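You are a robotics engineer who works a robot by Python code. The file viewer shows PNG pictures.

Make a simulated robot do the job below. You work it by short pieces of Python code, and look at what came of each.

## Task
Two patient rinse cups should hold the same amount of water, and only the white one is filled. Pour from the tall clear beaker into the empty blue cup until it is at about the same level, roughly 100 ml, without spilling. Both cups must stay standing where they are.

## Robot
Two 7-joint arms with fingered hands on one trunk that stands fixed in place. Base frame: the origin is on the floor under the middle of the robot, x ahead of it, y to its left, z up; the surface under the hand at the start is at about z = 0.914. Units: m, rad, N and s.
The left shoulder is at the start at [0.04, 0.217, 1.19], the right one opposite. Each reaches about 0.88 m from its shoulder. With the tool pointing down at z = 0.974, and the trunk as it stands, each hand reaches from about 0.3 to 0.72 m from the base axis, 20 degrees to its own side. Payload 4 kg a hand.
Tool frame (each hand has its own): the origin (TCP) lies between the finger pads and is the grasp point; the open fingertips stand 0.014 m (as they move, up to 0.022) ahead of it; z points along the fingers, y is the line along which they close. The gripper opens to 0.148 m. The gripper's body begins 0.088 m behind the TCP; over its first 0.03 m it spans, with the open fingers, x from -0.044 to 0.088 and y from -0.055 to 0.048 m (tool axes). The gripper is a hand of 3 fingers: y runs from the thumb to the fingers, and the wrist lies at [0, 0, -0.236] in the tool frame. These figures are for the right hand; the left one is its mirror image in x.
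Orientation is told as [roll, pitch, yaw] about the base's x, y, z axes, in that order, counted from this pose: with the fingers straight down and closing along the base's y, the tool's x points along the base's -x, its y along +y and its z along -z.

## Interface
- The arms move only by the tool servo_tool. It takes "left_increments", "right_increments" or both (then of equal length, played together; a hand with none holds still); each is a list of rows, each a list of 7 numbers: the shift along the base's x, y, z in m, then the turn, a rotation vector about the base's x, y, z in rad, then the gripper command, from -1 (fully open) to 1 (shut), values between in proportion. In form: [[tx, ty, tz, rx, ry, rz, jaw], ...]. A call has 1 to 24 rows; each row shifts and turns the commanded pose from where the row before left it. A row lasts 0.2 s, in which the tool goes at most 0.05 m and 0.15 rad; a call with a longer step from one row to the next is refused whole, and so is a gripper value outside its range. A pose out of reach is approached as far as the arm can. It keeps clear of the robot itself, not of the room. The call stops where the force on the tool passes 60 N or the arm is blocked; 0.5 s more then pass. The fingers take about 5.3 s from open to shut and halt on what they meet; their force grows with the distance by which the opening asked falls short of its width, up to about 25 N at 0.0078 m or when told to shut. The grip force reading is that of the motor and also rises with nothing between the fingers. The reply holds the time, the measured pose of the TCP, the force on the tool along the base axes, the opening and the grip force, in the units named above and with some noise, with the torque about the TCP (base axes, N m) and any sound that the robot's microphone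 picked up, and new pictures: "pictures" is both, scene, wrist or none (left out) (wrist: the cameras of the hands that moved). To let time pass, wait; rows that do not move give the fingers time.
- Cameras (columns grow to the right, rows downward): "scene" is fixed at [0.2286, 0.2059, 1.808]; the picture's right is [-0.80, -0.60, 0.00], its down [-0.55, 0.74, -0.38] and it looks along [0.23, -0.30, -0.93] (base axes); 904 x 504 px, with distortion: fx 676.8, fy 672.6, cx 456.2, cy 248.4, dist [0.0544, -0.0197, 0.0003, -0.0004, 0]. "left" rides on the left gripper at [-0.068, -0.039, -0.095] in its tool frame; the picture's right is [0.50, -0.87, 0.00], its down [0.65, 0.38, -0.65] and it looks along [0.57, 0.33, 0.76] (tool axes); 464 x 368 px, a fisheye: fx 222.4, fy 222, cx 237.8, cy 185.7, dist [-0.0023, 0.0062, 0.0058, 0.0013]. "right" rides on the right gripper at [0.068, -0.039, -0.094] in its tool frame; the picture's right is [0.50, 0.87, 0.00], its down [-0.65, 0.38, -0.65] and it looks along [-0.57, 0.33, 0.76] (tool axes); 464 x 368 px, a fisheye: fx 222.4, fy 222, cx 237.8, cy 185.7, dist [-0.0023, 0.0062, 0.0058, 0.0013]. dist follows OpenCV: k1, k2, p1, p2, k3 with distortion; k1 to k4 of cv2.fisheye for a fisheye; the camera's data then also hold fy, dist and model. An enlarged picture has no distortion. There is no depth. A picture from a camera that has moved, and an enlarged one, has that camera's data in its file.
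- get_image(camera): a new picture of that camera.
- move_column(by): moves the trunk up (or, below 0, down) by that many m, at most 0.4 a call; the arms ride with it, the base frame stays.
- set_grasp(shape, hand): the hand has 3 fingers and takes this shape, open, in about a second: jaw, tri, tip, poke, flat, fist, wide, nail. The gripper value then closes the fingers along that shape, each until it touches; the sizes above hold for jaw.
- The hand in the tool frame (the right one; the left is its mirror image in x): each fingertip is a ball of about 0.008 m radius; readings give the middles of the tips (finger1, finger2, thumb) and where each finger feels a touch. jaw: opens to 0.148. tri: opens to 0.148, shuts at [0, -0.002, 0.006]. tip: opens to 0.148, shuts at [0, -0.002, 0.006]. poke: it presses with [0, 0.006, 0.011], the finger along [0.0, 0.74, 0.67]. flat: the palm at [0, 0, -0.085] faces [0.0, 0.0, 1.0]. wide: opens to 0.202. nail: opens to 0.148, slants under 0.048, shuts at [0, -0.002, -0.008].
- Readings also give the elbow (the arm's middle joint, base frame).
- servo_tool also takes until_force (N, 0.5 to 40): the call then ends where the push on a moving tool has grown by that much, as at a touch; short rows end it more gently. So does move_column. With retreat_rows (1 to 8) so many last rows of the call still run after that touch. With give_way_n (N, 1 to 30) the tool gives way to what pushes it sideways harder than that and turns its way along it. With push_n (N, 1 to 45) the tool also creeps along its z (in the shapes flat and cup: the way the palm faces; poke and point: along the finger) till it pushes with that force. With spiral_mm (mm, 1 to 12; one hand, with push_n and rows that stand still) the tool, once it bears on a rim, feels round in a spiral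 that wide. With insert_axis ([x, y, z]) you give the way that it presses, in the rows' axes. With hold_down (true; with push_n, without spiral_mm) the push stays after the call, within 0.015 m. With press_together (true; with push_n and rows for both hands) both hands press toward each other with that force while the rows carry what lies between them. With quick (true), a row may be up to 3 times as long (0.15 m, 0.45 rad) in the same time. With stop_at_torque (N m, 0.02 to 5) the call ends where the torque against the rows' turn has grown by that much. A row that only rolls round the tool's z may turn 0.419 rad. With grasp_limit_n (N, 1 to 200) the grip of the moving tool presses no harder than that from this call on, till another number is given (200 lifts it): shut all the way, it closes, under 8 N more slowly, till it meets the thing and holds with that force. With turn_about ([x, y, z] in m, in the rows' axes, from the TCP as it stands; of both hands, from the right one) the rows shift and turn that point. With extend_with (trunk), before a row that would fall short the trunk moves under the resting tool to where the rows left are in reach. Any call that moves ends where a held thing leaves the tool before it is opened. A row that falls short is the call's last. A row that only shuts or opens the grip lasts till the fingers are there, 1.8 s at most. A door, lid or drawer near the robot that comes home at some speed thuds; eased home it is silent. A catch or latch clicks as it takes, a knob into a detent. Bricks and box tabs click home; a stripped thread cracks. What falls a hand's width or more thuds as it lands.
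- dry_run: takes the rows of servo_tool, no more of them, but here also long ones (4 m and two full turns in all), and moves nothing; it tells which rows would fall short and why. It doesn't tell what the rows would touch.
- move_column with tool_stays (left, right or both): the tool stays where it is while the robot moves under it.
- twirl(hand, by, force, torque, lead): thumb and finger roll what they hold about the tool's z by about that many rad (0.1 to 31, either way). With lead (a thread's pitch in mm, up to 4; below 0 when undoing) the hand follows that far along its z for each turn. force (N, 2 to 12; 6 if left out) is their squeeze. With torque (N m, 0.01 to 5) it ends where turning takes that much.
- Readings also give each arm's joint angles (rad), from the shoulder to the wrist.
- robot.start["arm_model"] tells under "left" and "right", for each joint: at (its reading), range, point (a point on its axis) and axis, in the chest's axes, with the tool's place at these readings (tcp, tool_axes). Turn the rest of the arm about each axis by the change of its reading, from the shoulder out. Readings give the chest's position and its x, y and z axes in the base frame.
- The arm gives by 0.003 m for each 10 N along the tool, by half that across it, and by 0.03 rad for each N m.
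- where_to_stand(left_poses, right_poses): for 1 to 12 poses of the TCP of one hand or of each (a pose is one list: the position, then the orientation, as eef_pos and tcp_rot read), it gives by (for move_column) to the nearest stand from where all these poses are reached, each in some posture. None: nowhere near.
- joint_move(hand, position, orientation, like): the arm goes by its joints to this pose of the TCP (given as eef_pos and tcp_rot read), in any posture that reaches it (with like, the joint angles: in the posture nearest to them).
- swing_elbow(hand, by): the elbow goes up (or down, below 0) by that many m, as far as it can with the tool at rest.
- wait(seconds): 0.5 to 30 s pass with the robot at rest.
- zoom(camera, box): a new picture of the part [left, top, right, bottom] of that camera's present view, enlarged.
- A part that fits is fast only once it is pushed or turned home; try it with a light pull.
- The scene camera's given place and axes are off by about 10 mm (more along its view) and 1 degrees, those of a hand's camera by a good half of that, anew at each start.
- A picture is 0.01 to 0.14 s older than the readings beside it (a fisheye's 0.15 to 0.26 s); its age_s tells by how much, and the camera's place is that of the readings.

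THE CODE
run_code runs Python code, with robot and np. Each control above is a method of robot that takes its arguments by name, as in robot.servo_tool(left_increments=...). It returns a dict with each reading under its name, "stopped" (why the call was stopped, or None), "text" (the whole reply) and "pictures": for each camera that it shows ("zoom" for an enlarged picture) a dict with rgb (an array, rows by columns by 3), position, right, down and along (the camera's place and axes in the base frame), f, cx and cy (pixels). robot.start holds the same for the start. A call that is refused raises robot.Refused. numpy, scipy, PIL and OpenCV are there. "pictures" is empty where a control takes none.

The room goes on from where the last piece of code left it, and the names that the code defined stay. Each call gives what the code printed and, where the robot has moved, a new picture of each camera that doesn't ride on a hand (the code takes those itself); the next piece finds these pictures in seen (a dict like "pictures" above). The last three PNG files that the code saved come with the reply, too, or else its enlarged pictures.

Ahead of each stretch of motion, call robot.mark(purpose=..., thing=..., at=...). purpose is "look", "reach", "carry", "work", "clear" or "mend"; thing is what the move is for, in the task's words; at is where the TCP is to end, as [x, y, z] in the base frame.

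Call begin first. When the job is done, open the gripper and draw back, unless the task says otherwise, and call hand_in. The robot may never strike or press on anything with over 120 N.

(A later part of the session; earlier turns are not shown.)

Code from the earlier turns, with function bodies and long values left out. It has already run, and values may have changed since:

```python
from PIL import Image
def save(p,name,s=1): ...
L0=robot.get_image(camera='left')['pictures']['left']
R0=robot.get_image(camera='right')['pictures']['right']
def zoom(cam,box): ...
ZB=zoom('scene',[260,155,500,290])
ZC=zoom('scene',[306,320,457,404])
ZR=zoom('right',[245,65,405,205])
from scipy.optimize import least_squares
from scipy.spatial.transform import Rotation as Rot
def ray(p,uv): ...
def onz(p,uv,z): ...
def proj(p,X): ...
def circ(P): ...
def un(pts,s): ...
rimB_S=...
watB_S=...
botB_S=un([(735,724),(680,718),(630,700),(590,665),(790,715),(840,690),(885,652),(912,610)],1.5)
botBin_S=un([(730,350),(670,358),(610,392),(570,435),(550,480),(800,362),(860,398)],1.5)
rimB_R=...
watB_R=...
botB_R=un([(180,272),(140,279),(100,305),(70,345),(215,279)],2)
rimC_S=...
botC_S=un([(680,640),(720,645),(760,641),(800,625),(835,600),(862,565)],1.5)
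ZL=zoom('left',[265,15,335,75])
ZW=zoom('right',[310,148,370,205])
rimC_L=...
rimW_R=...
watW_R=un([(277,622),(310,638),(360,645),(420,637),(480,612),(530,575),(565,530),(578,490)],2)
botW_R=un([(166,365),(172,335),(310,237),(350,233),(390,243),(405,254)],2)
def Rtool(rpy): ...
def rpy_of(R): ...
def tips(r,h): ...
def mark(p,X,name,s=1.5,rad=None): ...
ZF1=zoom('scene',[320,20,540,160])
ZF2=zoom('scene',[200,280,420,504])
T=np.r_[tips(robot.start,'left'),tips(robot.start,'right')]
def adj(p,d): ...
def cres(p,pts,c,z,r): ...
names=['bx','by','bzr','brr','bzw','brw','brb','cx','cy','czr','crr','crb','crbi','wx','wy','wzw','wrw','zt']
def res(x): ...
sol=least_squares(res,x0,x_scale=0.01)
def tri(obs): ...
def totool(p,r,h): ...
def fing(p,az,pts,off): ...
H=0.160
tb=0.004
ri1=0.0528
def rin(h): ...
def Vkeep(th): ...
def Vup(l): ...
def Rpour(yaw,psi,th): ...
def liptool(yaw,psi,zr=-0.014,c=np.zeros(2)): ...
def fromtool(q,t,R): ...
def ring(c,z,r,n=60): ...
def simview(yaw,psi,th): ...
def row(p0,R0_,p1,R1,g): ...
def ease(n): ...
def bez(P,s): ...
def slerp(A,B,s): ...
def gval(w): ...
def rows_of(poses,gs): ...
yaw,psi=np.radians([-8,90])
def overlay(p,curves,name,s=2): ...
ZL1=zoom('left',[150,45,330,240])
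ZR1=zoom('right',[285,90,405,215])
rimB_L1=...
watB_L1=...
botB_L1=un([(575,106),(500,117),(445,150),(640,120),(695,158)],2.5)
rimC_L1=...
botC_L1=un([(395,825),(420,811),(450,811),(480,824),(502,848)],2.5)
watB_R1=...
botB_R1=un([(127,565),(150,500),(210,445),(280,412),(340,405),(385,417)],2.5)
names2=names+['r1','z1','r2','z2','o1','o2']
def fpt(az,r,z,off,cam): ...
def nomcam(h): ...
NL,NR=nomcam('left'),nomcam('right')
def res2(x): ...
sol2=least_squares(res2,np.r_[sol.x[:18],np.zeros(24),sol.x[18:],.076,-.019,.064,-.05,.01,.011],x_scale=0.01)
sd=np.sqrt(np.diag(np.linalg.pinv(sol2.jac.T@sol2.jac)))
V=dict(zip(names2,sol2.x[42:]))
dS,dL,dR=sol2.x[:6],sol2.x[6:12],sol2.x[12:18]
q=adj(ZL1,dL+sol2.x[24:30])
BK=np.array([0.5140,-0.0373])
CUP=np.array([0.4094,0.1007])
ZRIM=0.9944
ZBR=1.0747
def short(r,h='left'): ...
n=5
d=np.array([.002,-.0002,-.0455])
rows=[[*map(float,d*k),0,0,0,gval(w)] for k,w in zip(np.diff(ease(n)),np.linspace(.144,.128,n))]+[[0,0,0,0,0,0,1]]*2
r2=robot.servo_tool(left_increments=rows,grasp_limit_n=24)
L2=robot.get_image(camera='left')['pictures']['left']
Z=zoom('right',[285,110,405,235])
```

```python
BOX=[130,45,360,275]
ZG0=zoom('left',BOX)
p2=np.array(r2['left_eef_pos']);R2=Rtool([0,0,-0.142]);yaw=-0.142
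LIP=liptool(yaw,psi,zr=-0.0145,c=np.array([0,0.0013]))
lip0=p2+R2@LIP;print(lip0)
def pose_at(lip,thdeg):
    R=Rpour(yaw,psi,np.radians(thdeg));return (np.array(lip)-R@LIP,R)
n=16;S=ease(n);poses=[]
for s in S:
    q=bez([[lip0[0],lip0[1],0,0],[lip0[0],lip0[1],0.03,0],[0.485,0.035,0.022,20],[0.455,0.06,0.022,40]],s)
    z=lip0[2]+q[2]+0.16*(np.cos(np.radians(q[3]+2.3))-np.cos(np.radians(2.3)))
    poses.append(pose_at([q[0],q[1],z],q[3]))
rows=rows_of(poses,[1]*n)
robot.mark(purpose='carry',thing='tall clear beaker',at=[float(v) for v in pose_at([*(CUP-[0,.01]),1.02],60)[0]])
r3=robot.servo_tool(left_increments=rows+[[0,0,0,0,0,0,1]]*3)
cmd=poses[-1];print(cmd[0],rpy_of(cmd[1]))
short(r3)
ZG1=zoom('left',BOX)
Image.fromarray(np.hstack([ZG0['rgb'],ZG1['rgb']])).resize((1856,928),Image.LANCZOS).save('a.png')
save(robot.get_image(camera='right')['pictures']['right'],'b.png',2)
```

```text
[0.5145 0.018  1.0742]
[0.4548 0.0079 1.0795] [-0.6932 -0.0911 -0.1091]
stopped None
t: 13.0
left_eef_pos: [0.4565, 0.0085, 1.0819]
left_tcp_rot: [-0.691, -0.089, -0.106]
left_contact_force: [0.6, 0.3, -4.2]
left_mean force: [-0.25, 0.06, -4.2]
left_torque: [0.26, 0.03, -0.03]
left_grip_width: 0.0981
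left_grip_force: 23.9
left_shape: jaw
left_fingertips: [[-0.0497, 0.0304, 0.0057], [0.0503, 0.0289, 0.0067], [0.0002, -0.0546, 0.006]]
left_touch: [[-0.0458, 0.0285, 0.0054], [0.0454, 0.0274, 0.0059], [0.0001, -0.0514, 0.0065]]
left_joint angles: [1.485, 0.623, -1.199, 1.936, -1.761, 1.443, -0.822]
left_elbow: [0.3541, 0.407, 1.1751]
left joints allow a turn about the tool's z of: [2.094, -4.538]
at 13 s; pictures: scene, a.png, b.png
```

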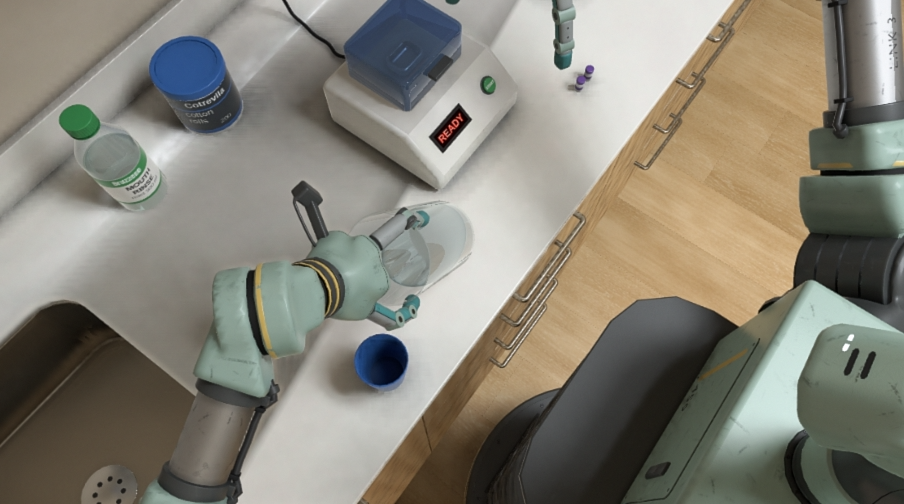

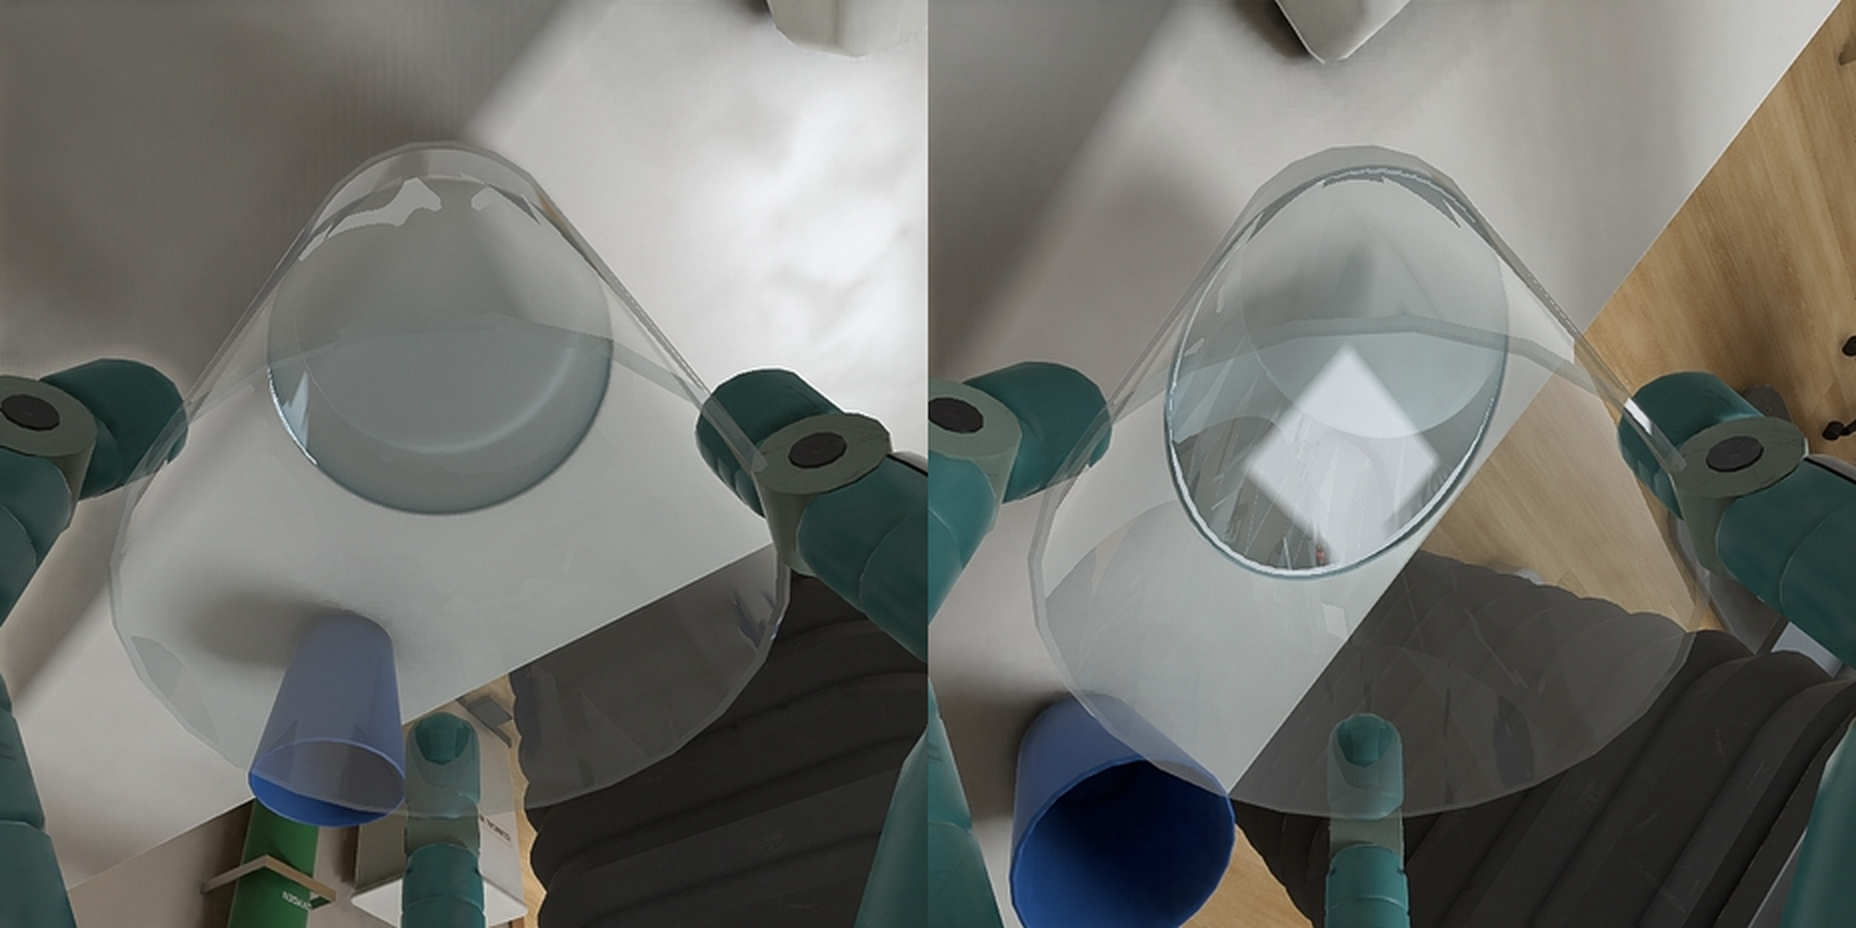

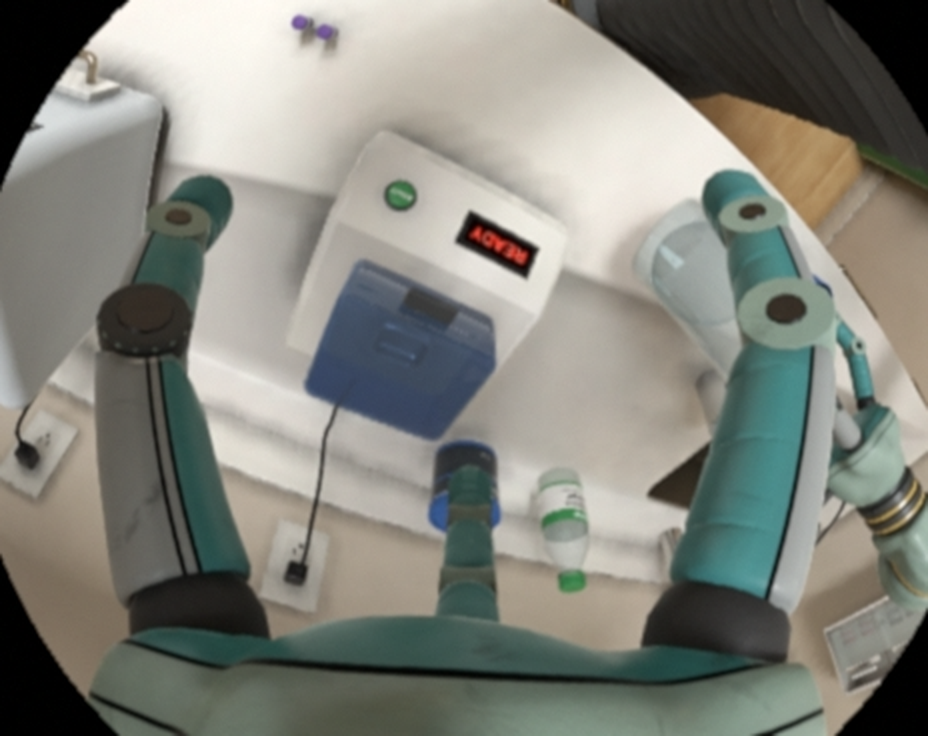

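```python
def state(r):
    R=Rtool(r['left_tcp_rot']);p=np.array(r['left_eef_pos'])
    return p+R@LIP,np.degrees(np.arccos(-R[2,2]))
print(state(r3))
n=11;S=ease(n)
Q=[[0.455,0.06,float((cmd[0]+cmd[1]@LIP)[2]),40],[0.425,0.074,1.04,50],[0.4082,0.088,1.022,57]]
poses=[pose_at(bez(Q,s)[:3],bez(Q,s)[3]) for s in S]
r4=robot.servo_tool(left_increments=rows_of(poses,[1]*n)+[[0,0,0,0,0,0,1]]*3)
cmd=poses[-1];qc=np.array(Q[-1]);short(r4);print(state(r4))
ZG2=zoom('left',BOX)
L4=robot.get_image(camera='left')['pictures']['left']
def bkrim(r,zr=-0.0145,c=(0,0.0013),n=30): return np.array(r['left_eef_pos'])+ring(c,zr,.0545,n)@Rtool(r['left_tcp_rot']).T
overlay(adj(ZG2,dL),[bkrim(r4),ring(CUP,ZRIM,.0329,24)],'a.png',2.5)
ZC2=zoom('left',[90,180,230,320]);overlay(adj(ZC2,dL),[bkrim(r4),ring(CUP,ZRIM,.0329,24),ring(CUP,.9708,.028,24)],'b.png',2)
ZS2=zoom('scene',[306,300,497,404]);overlay(adj(ZS2,dS),[bkrim(r4),ring(CUP,ZRIM,.0329,24),ring(CUP,.9708,.028,24)],'c.png',1.5)
```

```text
(array([0.4565, 0.0607, 1.0572]), np.float64(39.86479788585218))
stopped None
t: 15.9
left_eef_pos: [0.4073, 0.0471, 1.06]
left_tcp_rot: [-0.987, -0.114, -0.074]
left_contact_force: [-0.5, 0.3, -3.4]
left_mean force: [-0.05, 0.07, -4.17]
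left_torque: [0.3, 0.01, 0.0]
left_grip_width: 0.0975
left_grip_force: 24.4
left_shape: jaw
left_fingertips: [[-0.0497, 0.0312, 0.0057], [0.0503, 0.0311, 0.0057], [0.0002, -0.0536, 0.0054]]
left_touch: [[-0.0461, 0.0297, 0.0068], [0.0449, 0.028, 0.0063], [-0.0002, -0.0492, 0.0058]]
left_joint angles: [1.138, 0.862, -0.988, 2.164, -1.628, 1.168, -0.871]
left_elbow: [0.2763, 0.478, 1.0993]
left joints allow a turn about the tool's z of: [2.094, -3.84]
(array([0.4071, 0.0898, 1.0212]), np.float64(56.79627147627505))
at 16 s; pictures: scene, a.png, b.png, c.png
```

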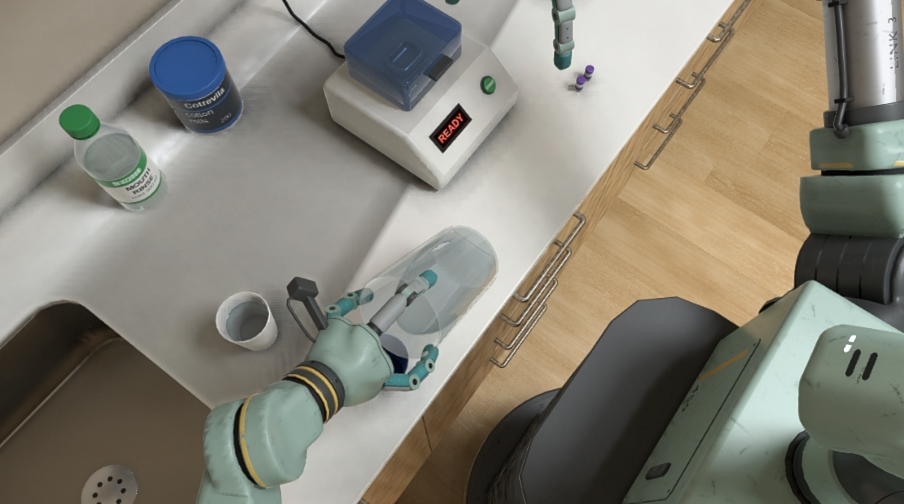

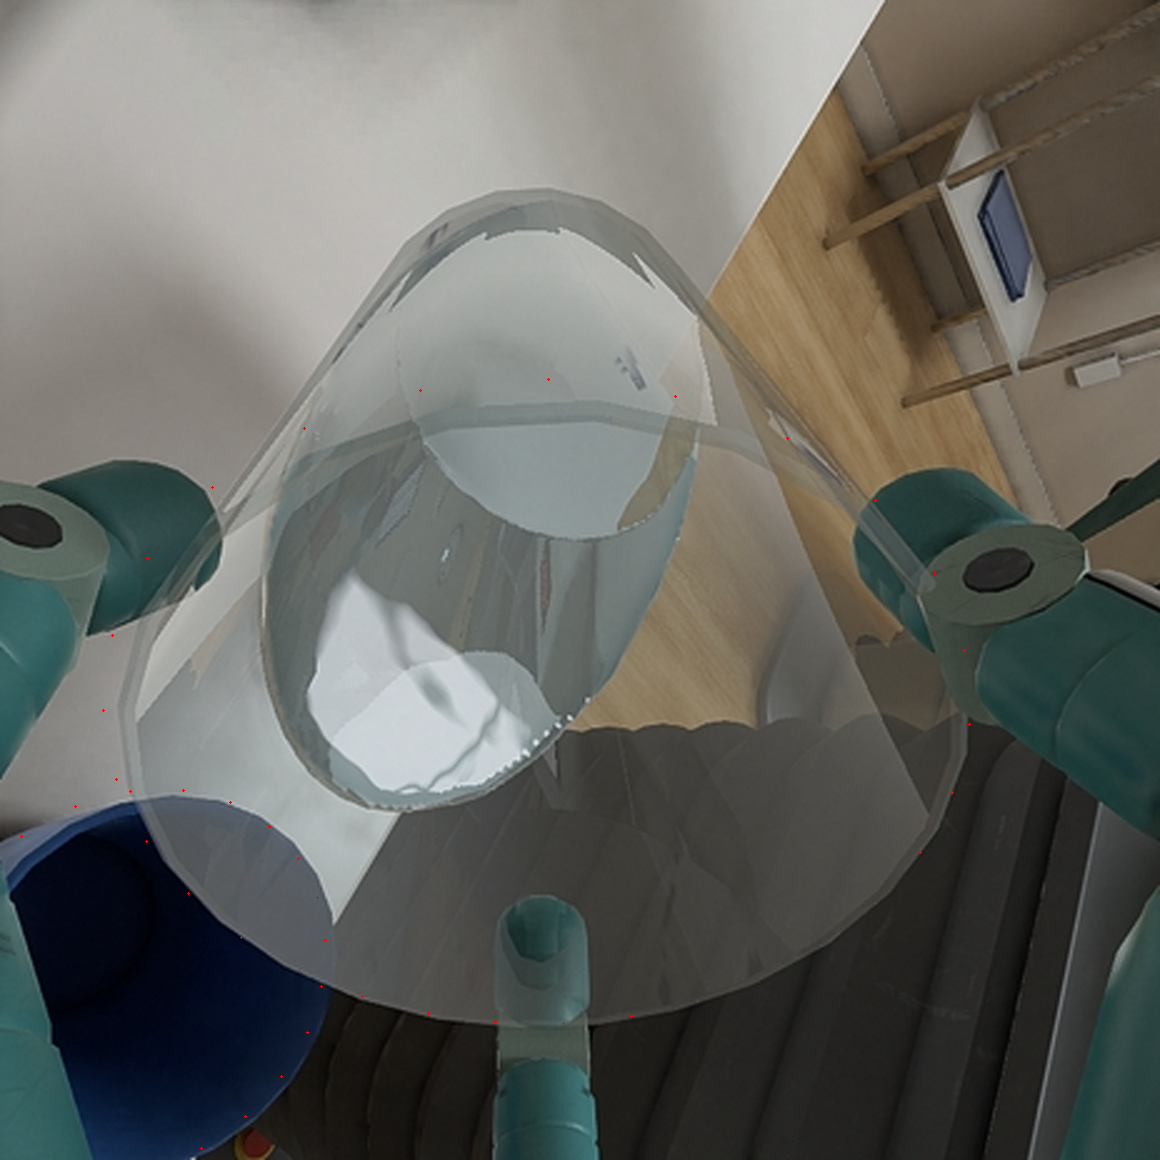

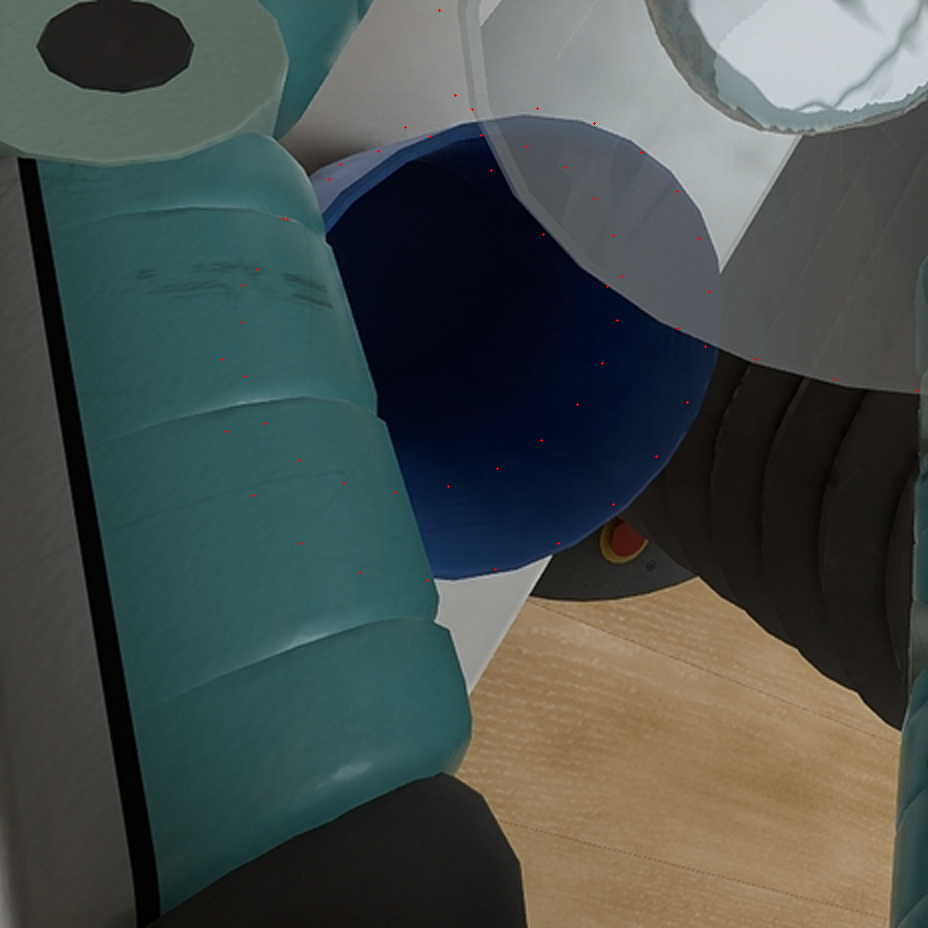

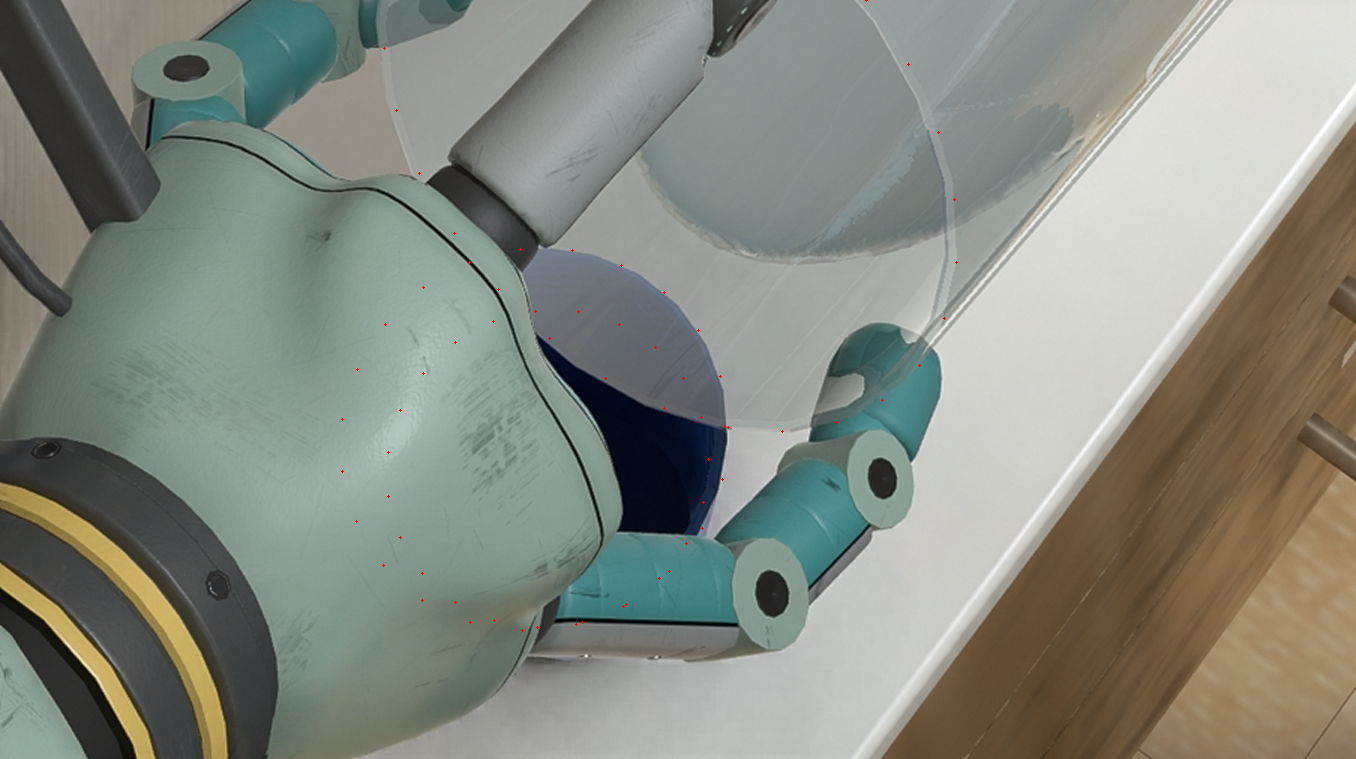

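```python
WC=np.array([.579,.160])
ZW2=zoom('scene',[172,279,323,363]);overlay(adj(ZW2,dS),[ring(WC,ZRIM,.0329,13),ring(WC,.9708,.0274,13)],'a.png',1.5)
ZS3=zoom('scene',[300,215,560,375]);save(ZS3,'b.png',1.5)
```

```text
at 16 s; pictures: a.png, b.png
```

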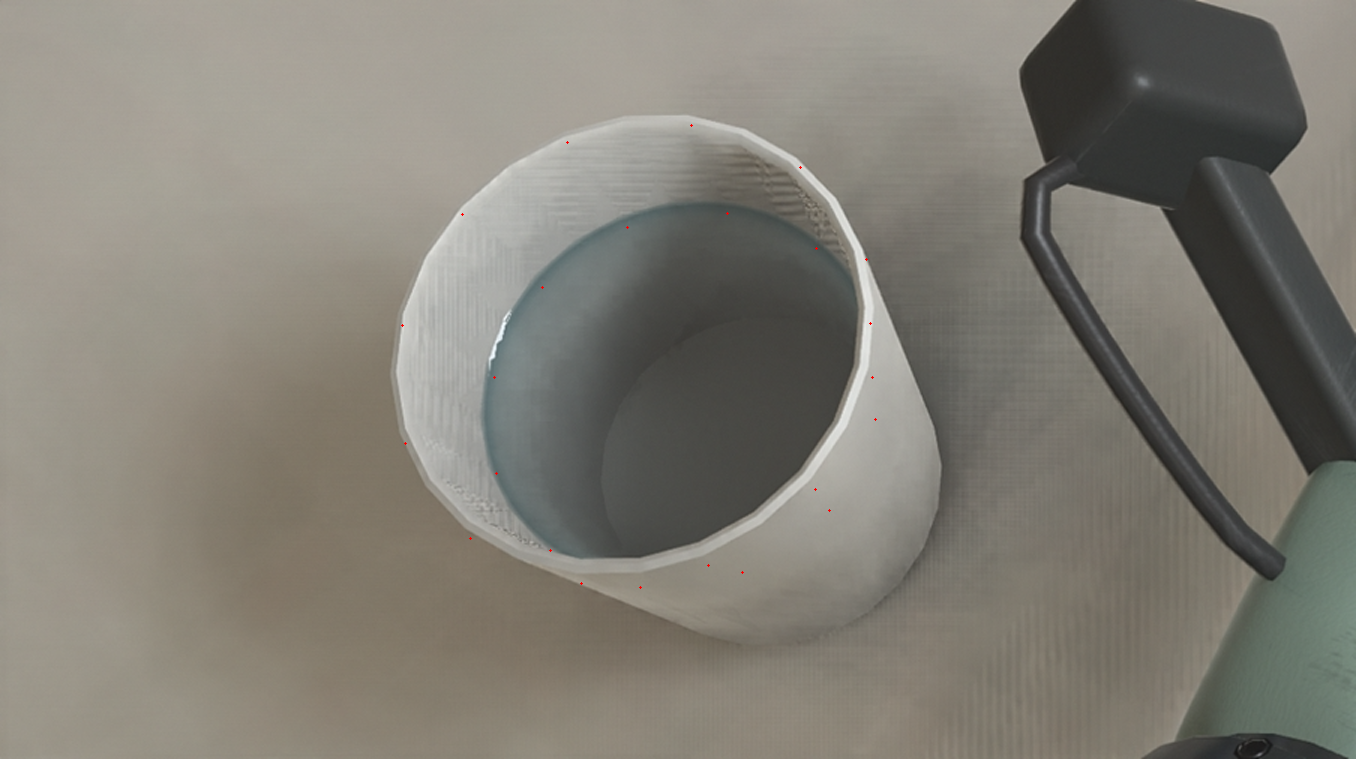

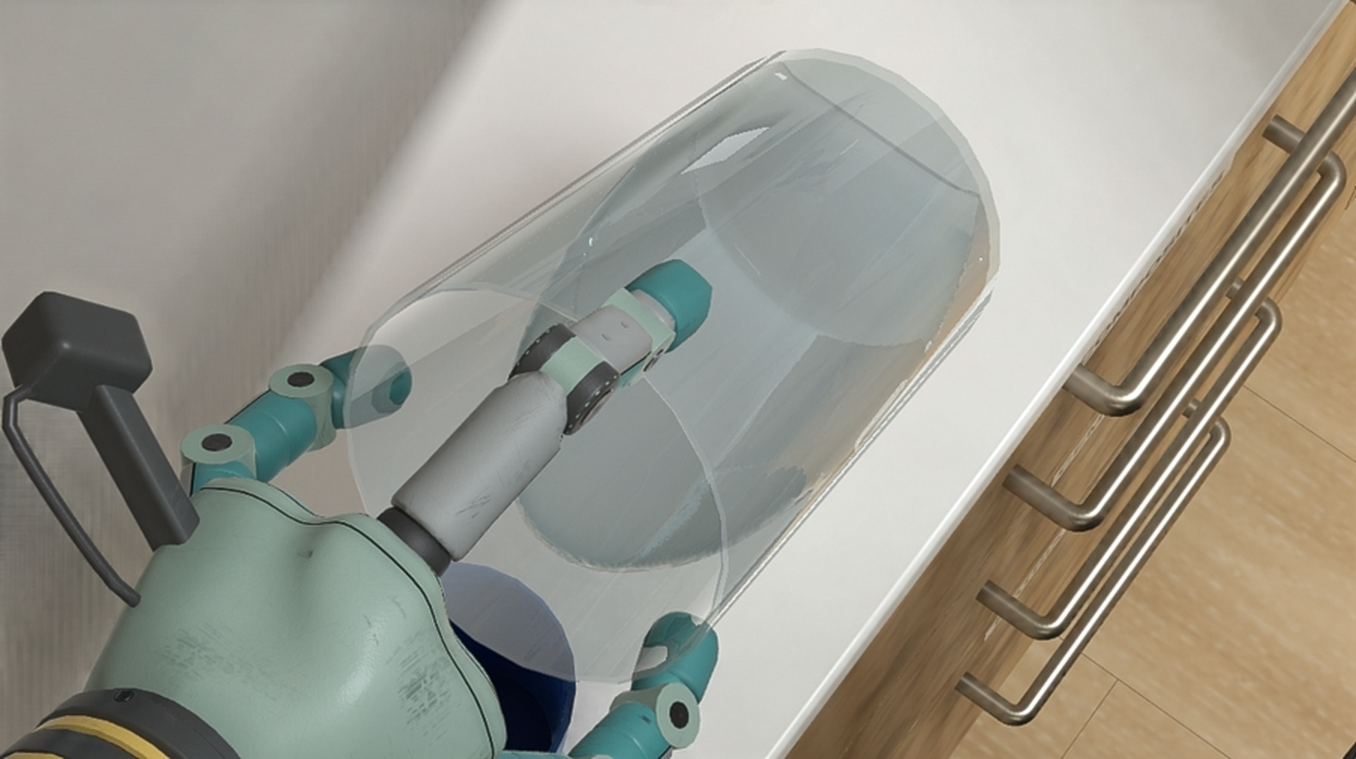

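```python
rimW_S=un([(687,115),(627,115),(566,133),(510,164),(461,207),(423,259),(399,317),(391,376),(400,433),(425,484),(467,526),(520,556),(578,573),(642,573),(704,556),(762,524),(811,481),(850,428),(870,368),(876,308),(864,249),(836,199),(796,158),(745,129)],1.5)
rimWin_S=un([(399,374),(408,430),(432,478),(472,517),(581,559),(640,558),(700,543),(755,513),(800,471),(837,421),(685,125),(740,139),(790,166),(828,205)],1.5)
watW_S=un([(700,203),(640,211),(580,239),(530,282),(497,335),(482,410),(492,475),(520,524),(555,551),(760,211),(810,237),(850,280)],1.5)
botW_S=un([(942,470),(935,430),(938,510),(922,552),(897,588),(862,617),(822,637),(780,645),(735,644),(700,632)],1.5)
botWin_S=un([(602,470),(610,420),(640,372),(690,335),(750,316),(810,320),(608,520)],1.5)
q=adj(ZW2,dS);cw=circ(onz(q,rimW_S,ZRIM));print(cw,circ(onz(q,rimWin_S,ZRIM)))
def depthfit(q,pts,c):
    f=lambda x:cres(q,pts,c,x[0],x[1]);s=least_squares(f,[.96,.028],x_scale=.01);return s.x,np.std(s.fun)
for nm,pts in (('water',watW_S),('bot',botW_S),('botin',botWin_S)):print(nm,depthfit(q,pts,cw[:2]))
# beaker pose in hand + water plane
rimG=un([(476,404),(609,400),(738,428),(845,484),(965,730),(957,790),(925,845),(888,903),(830,948),(765,983),(690,1008),(610,1023),(440,1018),(365,998),(295,967),(228,928),(175,877),(142,820),(121,760),(119,700),(135,630),(240,500),(350,437)],2.5)
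botG=un([(545,187),(495,192),(445,212),(405,243),(590,196),(635,220),(670,250)],2.5)
watG=un([(261,620),(268,690),(295,755),(335,793),(400,811),(460,803),(520,772),(575,720),(625,645),(665,570),(690,490),(272,530)],2.5)
rimS3=un([(352,470),(345,420),(351,370),(368,330),(400,302),(440,289),(490,288),(540,305),(680,425),(708,475),(724,525),(729,575),(720,622),(640,682),(595,684),(520,660),(470,632)],1.5)
botS3=un([(780,51),(820,48),(860,56),(900,76),(936,105),(967,141),(988,181),(999,222),(1000,262),(992,290)],1.5)
watS3=un([(520,505),(540,540),(575,563),(625,572),(680,564),(720,551),(770,522),(575,245),(610,190),(660,138)],1.5)
watS3b=un([(800,80),(850,113),(900,148),(960,189)],1.5)
p4=np.array(r4['left_eef_pos']);R4=Rtool(r4['left_tcp_rot'])
def local(q,c,Rb):
    o=dict(q);o['position']=Rb.T@(q['position']-c)
    for k in ('right','down','along'):o[k]=Rb.T@q[k]
    return o
def resb(x):
    c=x[:3];Rb=Rot.from_rotvec([x[3],0,0]).as_matrix()@Rot.from_rotvec([0,x[4],0]).as_matrix();Hh=x[5];zw=x[6]
    ql=adj(ZG2,dL+x[7:13]);qs=adj(ZS3,dS);o=[x[7:10]/.002,x[10:13]/.004,[(Hh-.16)/.001]];e=.0005
    for q,a,b,w in ((ql,rimG,botG,watG),(qs,rimS3,botS3,watS3)):
        o+=[cres(local(q,c,Rb),a,[0,0],0,.0545)/e,cres(local(q,c,Rb),b,[0,0],-Hh,.0482)/e]
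        P=(onz(q,w,zw)-c)@Rb;o+=[(np.hypot(P[:,0],P[:,1])-rin(H+P[:,2]))/e]
    P=(onz(qs,watS3b,zw)-c)@Rb;o+=[(P[:,2]+Hh-x[13])/e]
    return np.concatenate(o)
sb=least_squares(resb,np.r_[p4+R4@[0,.001,-.0145],-1,0,.16,1.0,np.zeros(6),.004],x_scale=.01)
x=sb.x;Rb=Rot.from_rotvec([x[3],0,0]).as_matrix()@Rot.from_rotvec([0,x[4],0]).as_matrix()
print(sb.cost,x,np.degrees(x[3:5]));lipin=x[:3]+Rb@[0,ri1,0];print('lip',lipin,'head',x[6]-lipin[2],'tool',R4.T@(lipin-p4))
def Vhead(th,head):
    h=np.linspace(tb,H,800);r=rin(h);u=np.clip((ri1-(H-h)/np.tan(th)-head/np.sin(th))/r,-1,1)
    return np.trapezoid(r*r*(np.arccos(u)-u*np.sqrt(1-u*u)),h)*1e6
print(Vhead(-x[3],x[6]-lipin[2]))
rimC_L2=un([(528,114),(588,120),(640,142),(680,178),(709,225),(723,280),(722,340),(702,405),(668,465),(620,518),(560,555),(500,573),(440,579),(460,124),(395,152),(340,196)],2)
print(circ(onz(adj(ZC2,dL+x[7:13]),rimC_L2,ZRIM)))
```

```text
[0.5801 0.1592 0.0329 0.0002] [0.5808 0.1593 0.0314 0.0002]
water (array([0.9715, 0.0277]), np.float64(0.0003429155031576437))
bot (array([0.9163, 0.0238]), np.float64(0.00011065595671036626))
botin (array([0.9341, 0.0219]), np.float64(0.0001520225893059419))
39.43741532026982 [ 0.4082  0.0601  1.0641 -0.9896 -0.0071  0.1577  1.0015 -0.0032 -0.001  -0.0001  0.0043 -0.0018  0.0022  0.0005] [-56.7026  -0.4081]
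lip [0.4082 0.0891 1.02  ] head -0.01847770947212979 tool [ 0.0067  0.0561 -0.0132]
320.554098937127
[0.4105 0.0999 0.0323 0.0002]
at 16 s; pictures: none, as the robot has not moved
```

```python
def go_q(q1,n,S=None,still=0,**kw):
    global qc,cmd
    S=ease(n) if S is None else S
    poses=[pose_at((qc+(q1-qc)*s)[:3],(qc+(q1-qc)*s)[3]) for s in S]
    r=robot.servo_tool(left_increments=rows_of(poses,[1]*n)+[[0,0,0,0,0,0,1]]*still,**kw)
    qc=np.array(q1);cmd=poses[-1];return r
def bright(p,g=0.55):
    q=dict(p);q['rgb']=(255*(p['rgb']/255.)**g).astype(np.uint8);return q
CB=[95,180,215,300]
robot.mark(purpose='work',thing='pour water from the beaker into the blue cup',at=[float(v) for v in pose_at([.41,.0915,1.015],71)[0]])
n=16;u=np.linspace(0,1,n+1);S=1-(1-u)**3*(1+3*u)
r5=go_q(qc+[.002,.002,-.006,12.3],n,S)
A=[zoom('left',CB)];As=zoom('scene',[306,300,497,404])
short(r5);print(state(r5))
w=robot.wait(seconds=1.5);print(w['t'],w['left_mean force'])
A.append(zoom('left',CB))
overlay(bright(adj(A[0],dL)),[ring(CUP,ZRIM,.0329,24),ring(CUP,.9712,.028,24)],'a.png',2)
overlay(bright(adj(A[1],dL)),[ring(CUP,ZRIM,.0329,24),ring(CUP,.9712,.028,24)],'b.png',2)
overlay(bright(adj(As,dS),.7),[ring(CUP,ZRIM,.0329,24),ring(CUP,.9712,.028,24)],'c.png',1.5)
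```

```text
stopped None
t: 19.6
left_eef_pos: [0.4105, 0.0574, 1.0624]
left_tcp_rot: [-1.205, -0.133, -0.047]
left_contact_force: [-0.1, -0.4, -4.4]
left_torque: [0.32, 0.01, 0.0]
left_grip_width: 0.0974
left_grip_force: 23.9
left_shape: jaw
left_fingertips: [[-0.0497, 0.0312, 0.0057], [0.0503, 0.0311, 0.0057], [0.0002, -0.0536, 0.0054]]
left_touch: [[-0.0457, 0.0302, 0.0059], [0.045, 0.0292, 0.0062], [-0.0007, -0.0493, 0.0067]]
left_joint angles: [0.93, 0.908, -0.859, 2.128, -1.424, 1.019, -1.082]
left_elbow: [0.2449, 0.4942, 1.0631]
left joints allow a turn about the tool's z of: [1.92, -5.585]
(array([0.4106, 0.0908, 1.0153]), np.float64(69.23510724323778))
21.6 [0.15, -0.02, -4.11]
at 22 s; pictures: scene, a.png, b.png, c.png
```

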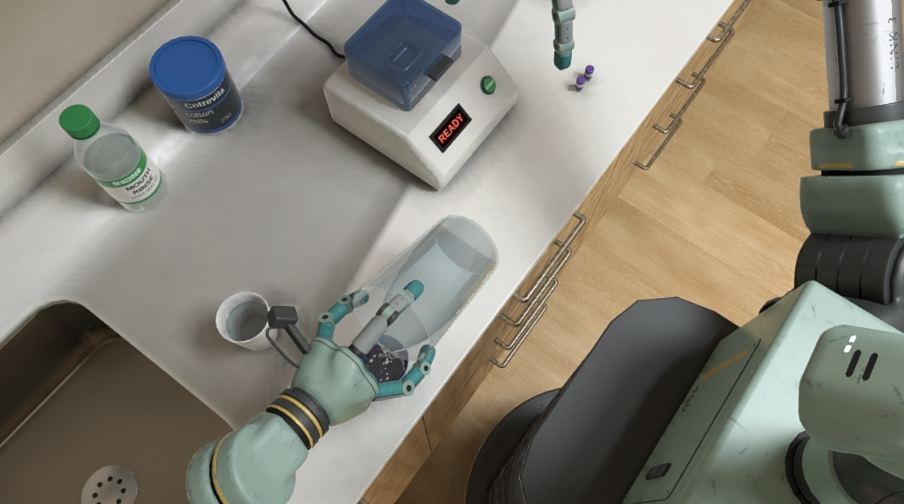

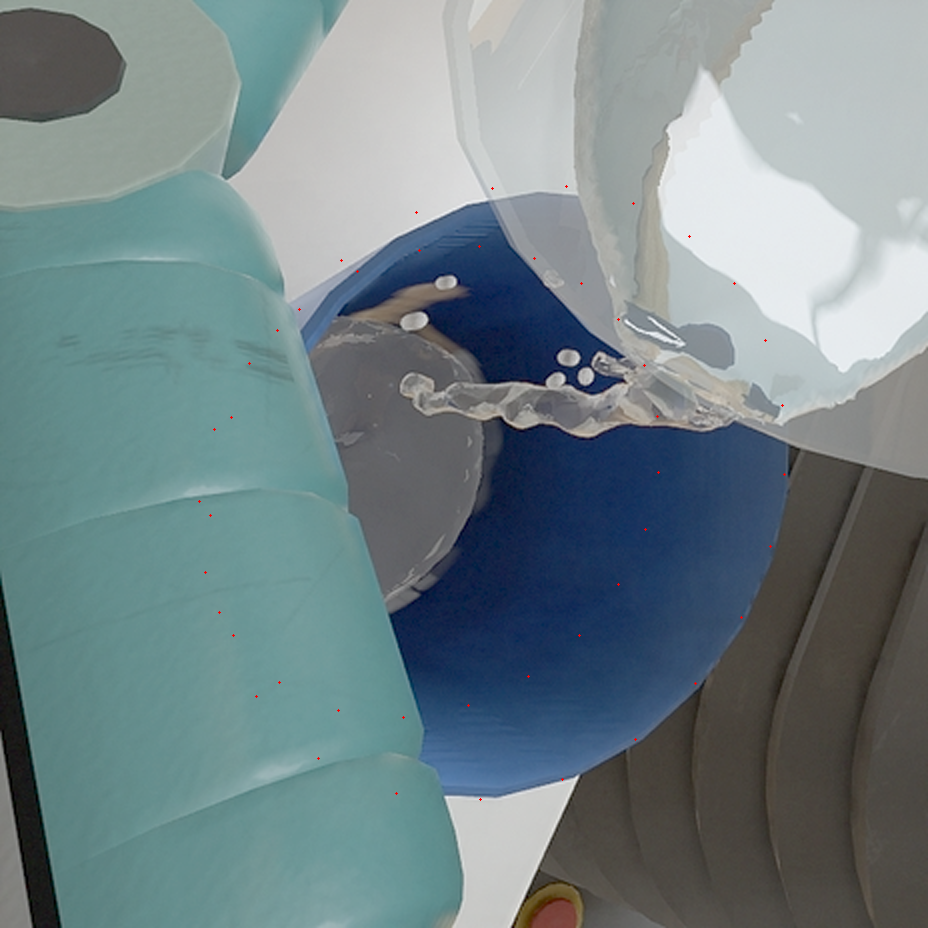

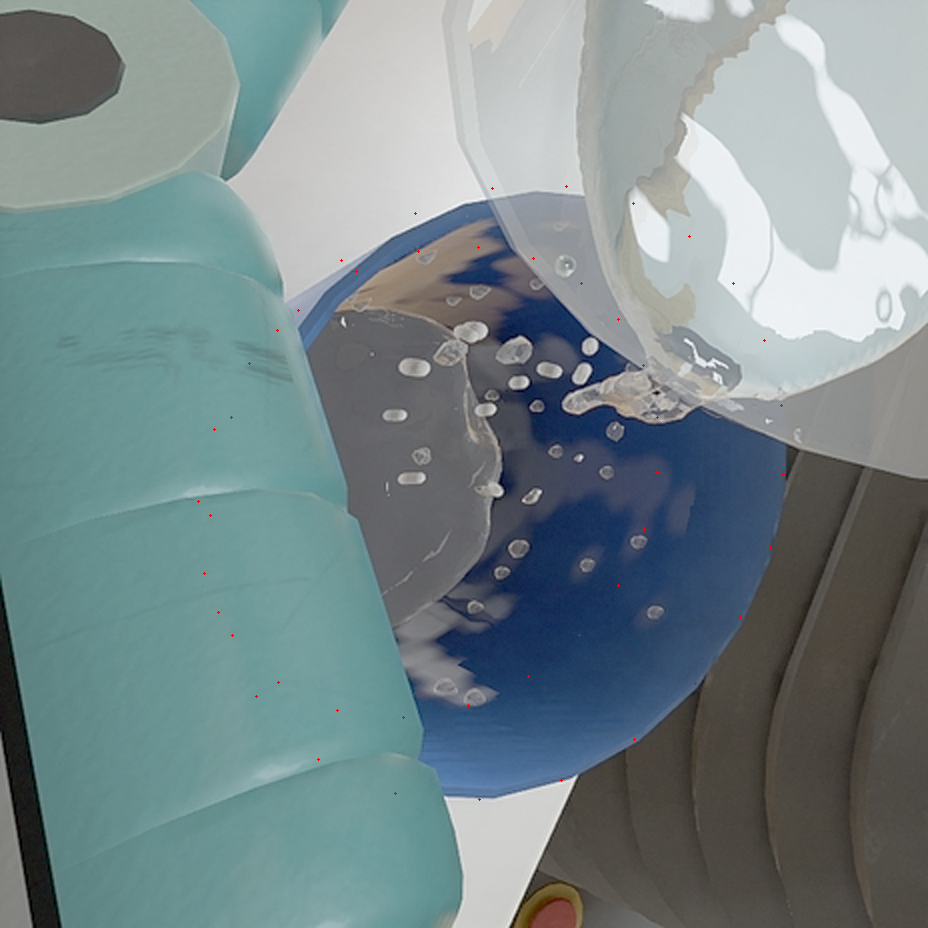

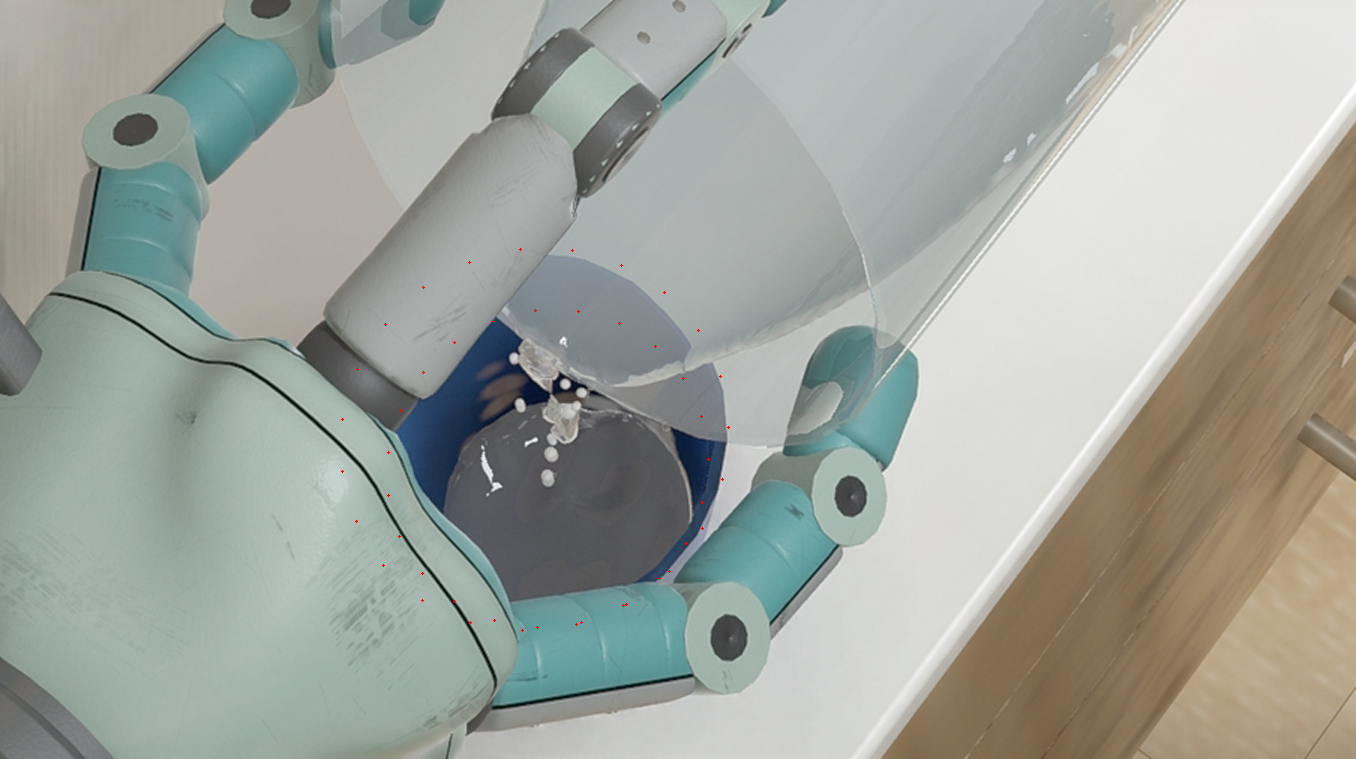

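```python
CUP2=np.array([.4098,.1004])
def rcup(z): return 0.0314-(ZRIM-z)*(0.0329-0.0237)/0.0786
def Vcup(z,zb=0.9178):
    a,b=rcup(zb),rcup(z);return np.pi*(z-zb)*(a*a+a*b+b*b)/3*1e6
print('target',Vcup(.9712))
rimC_A=un([(540,192),(465,203),(395,238),(335,290),(785,500),(772,560),(745,625),(700,688),(640,738),(570,777),(497,797),(430,795)],2)
def rfit(p,pts):
    f=lambda x:np.r_[cres(adj(p,dL+x),pts,CUP2,ZRIM,.0329)/.0003,x[:3]/.002,x[3:]/.004]
    return least_squares(f,np.zeros(6),x_scale=.01).x
eL=rfit(A[1],rimC_A);print(eL)
def level(p,pts):
    s=least_squares(lambda x:cres(p,pts,CUP2,x[0],rcup(x[0])),[.94],x_scale=.01);return round(s.x[0],4),round(Vcup(s.x[0]),1)
print(level(adj(A[0],dL+eL),un([(483,440),(475,500),(440,560),(395,597),(460,370)],2)),level(adj(A[1],dL+eL),un([(502,460),(490,530),(450,585),(400,622),(468,360)],2)))
def show(name='a.png',name2='b.png'):
    p=zoom('left',CB);s=zoom('scene',[306,320,457,404])
    C=[ring(CUP2,z,rcup(z),40) for z in (.9712,)]+[ring(CUP2,z,rcup(z),14) for z in (.94,.95,.96)]+[ring(CUP2,ZRIM,.0329,14)]
    overlay(bright(adj(p,dL+eL)),C,name,2);overlay(bright(adj(s,dS),.7),C,name2,1.5);return p,s
pA,sA=show()
```

```text
target 110.14062787246843
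[-0.0004 -0.0015 -0.0024  0.0004 -0.0002  0.0002]
(np.float64(0.9226), np.float64(7.8)) (np.float64(0.9296), np.float64(19.9))
at 25 s; pictures: a.png, b.png
```

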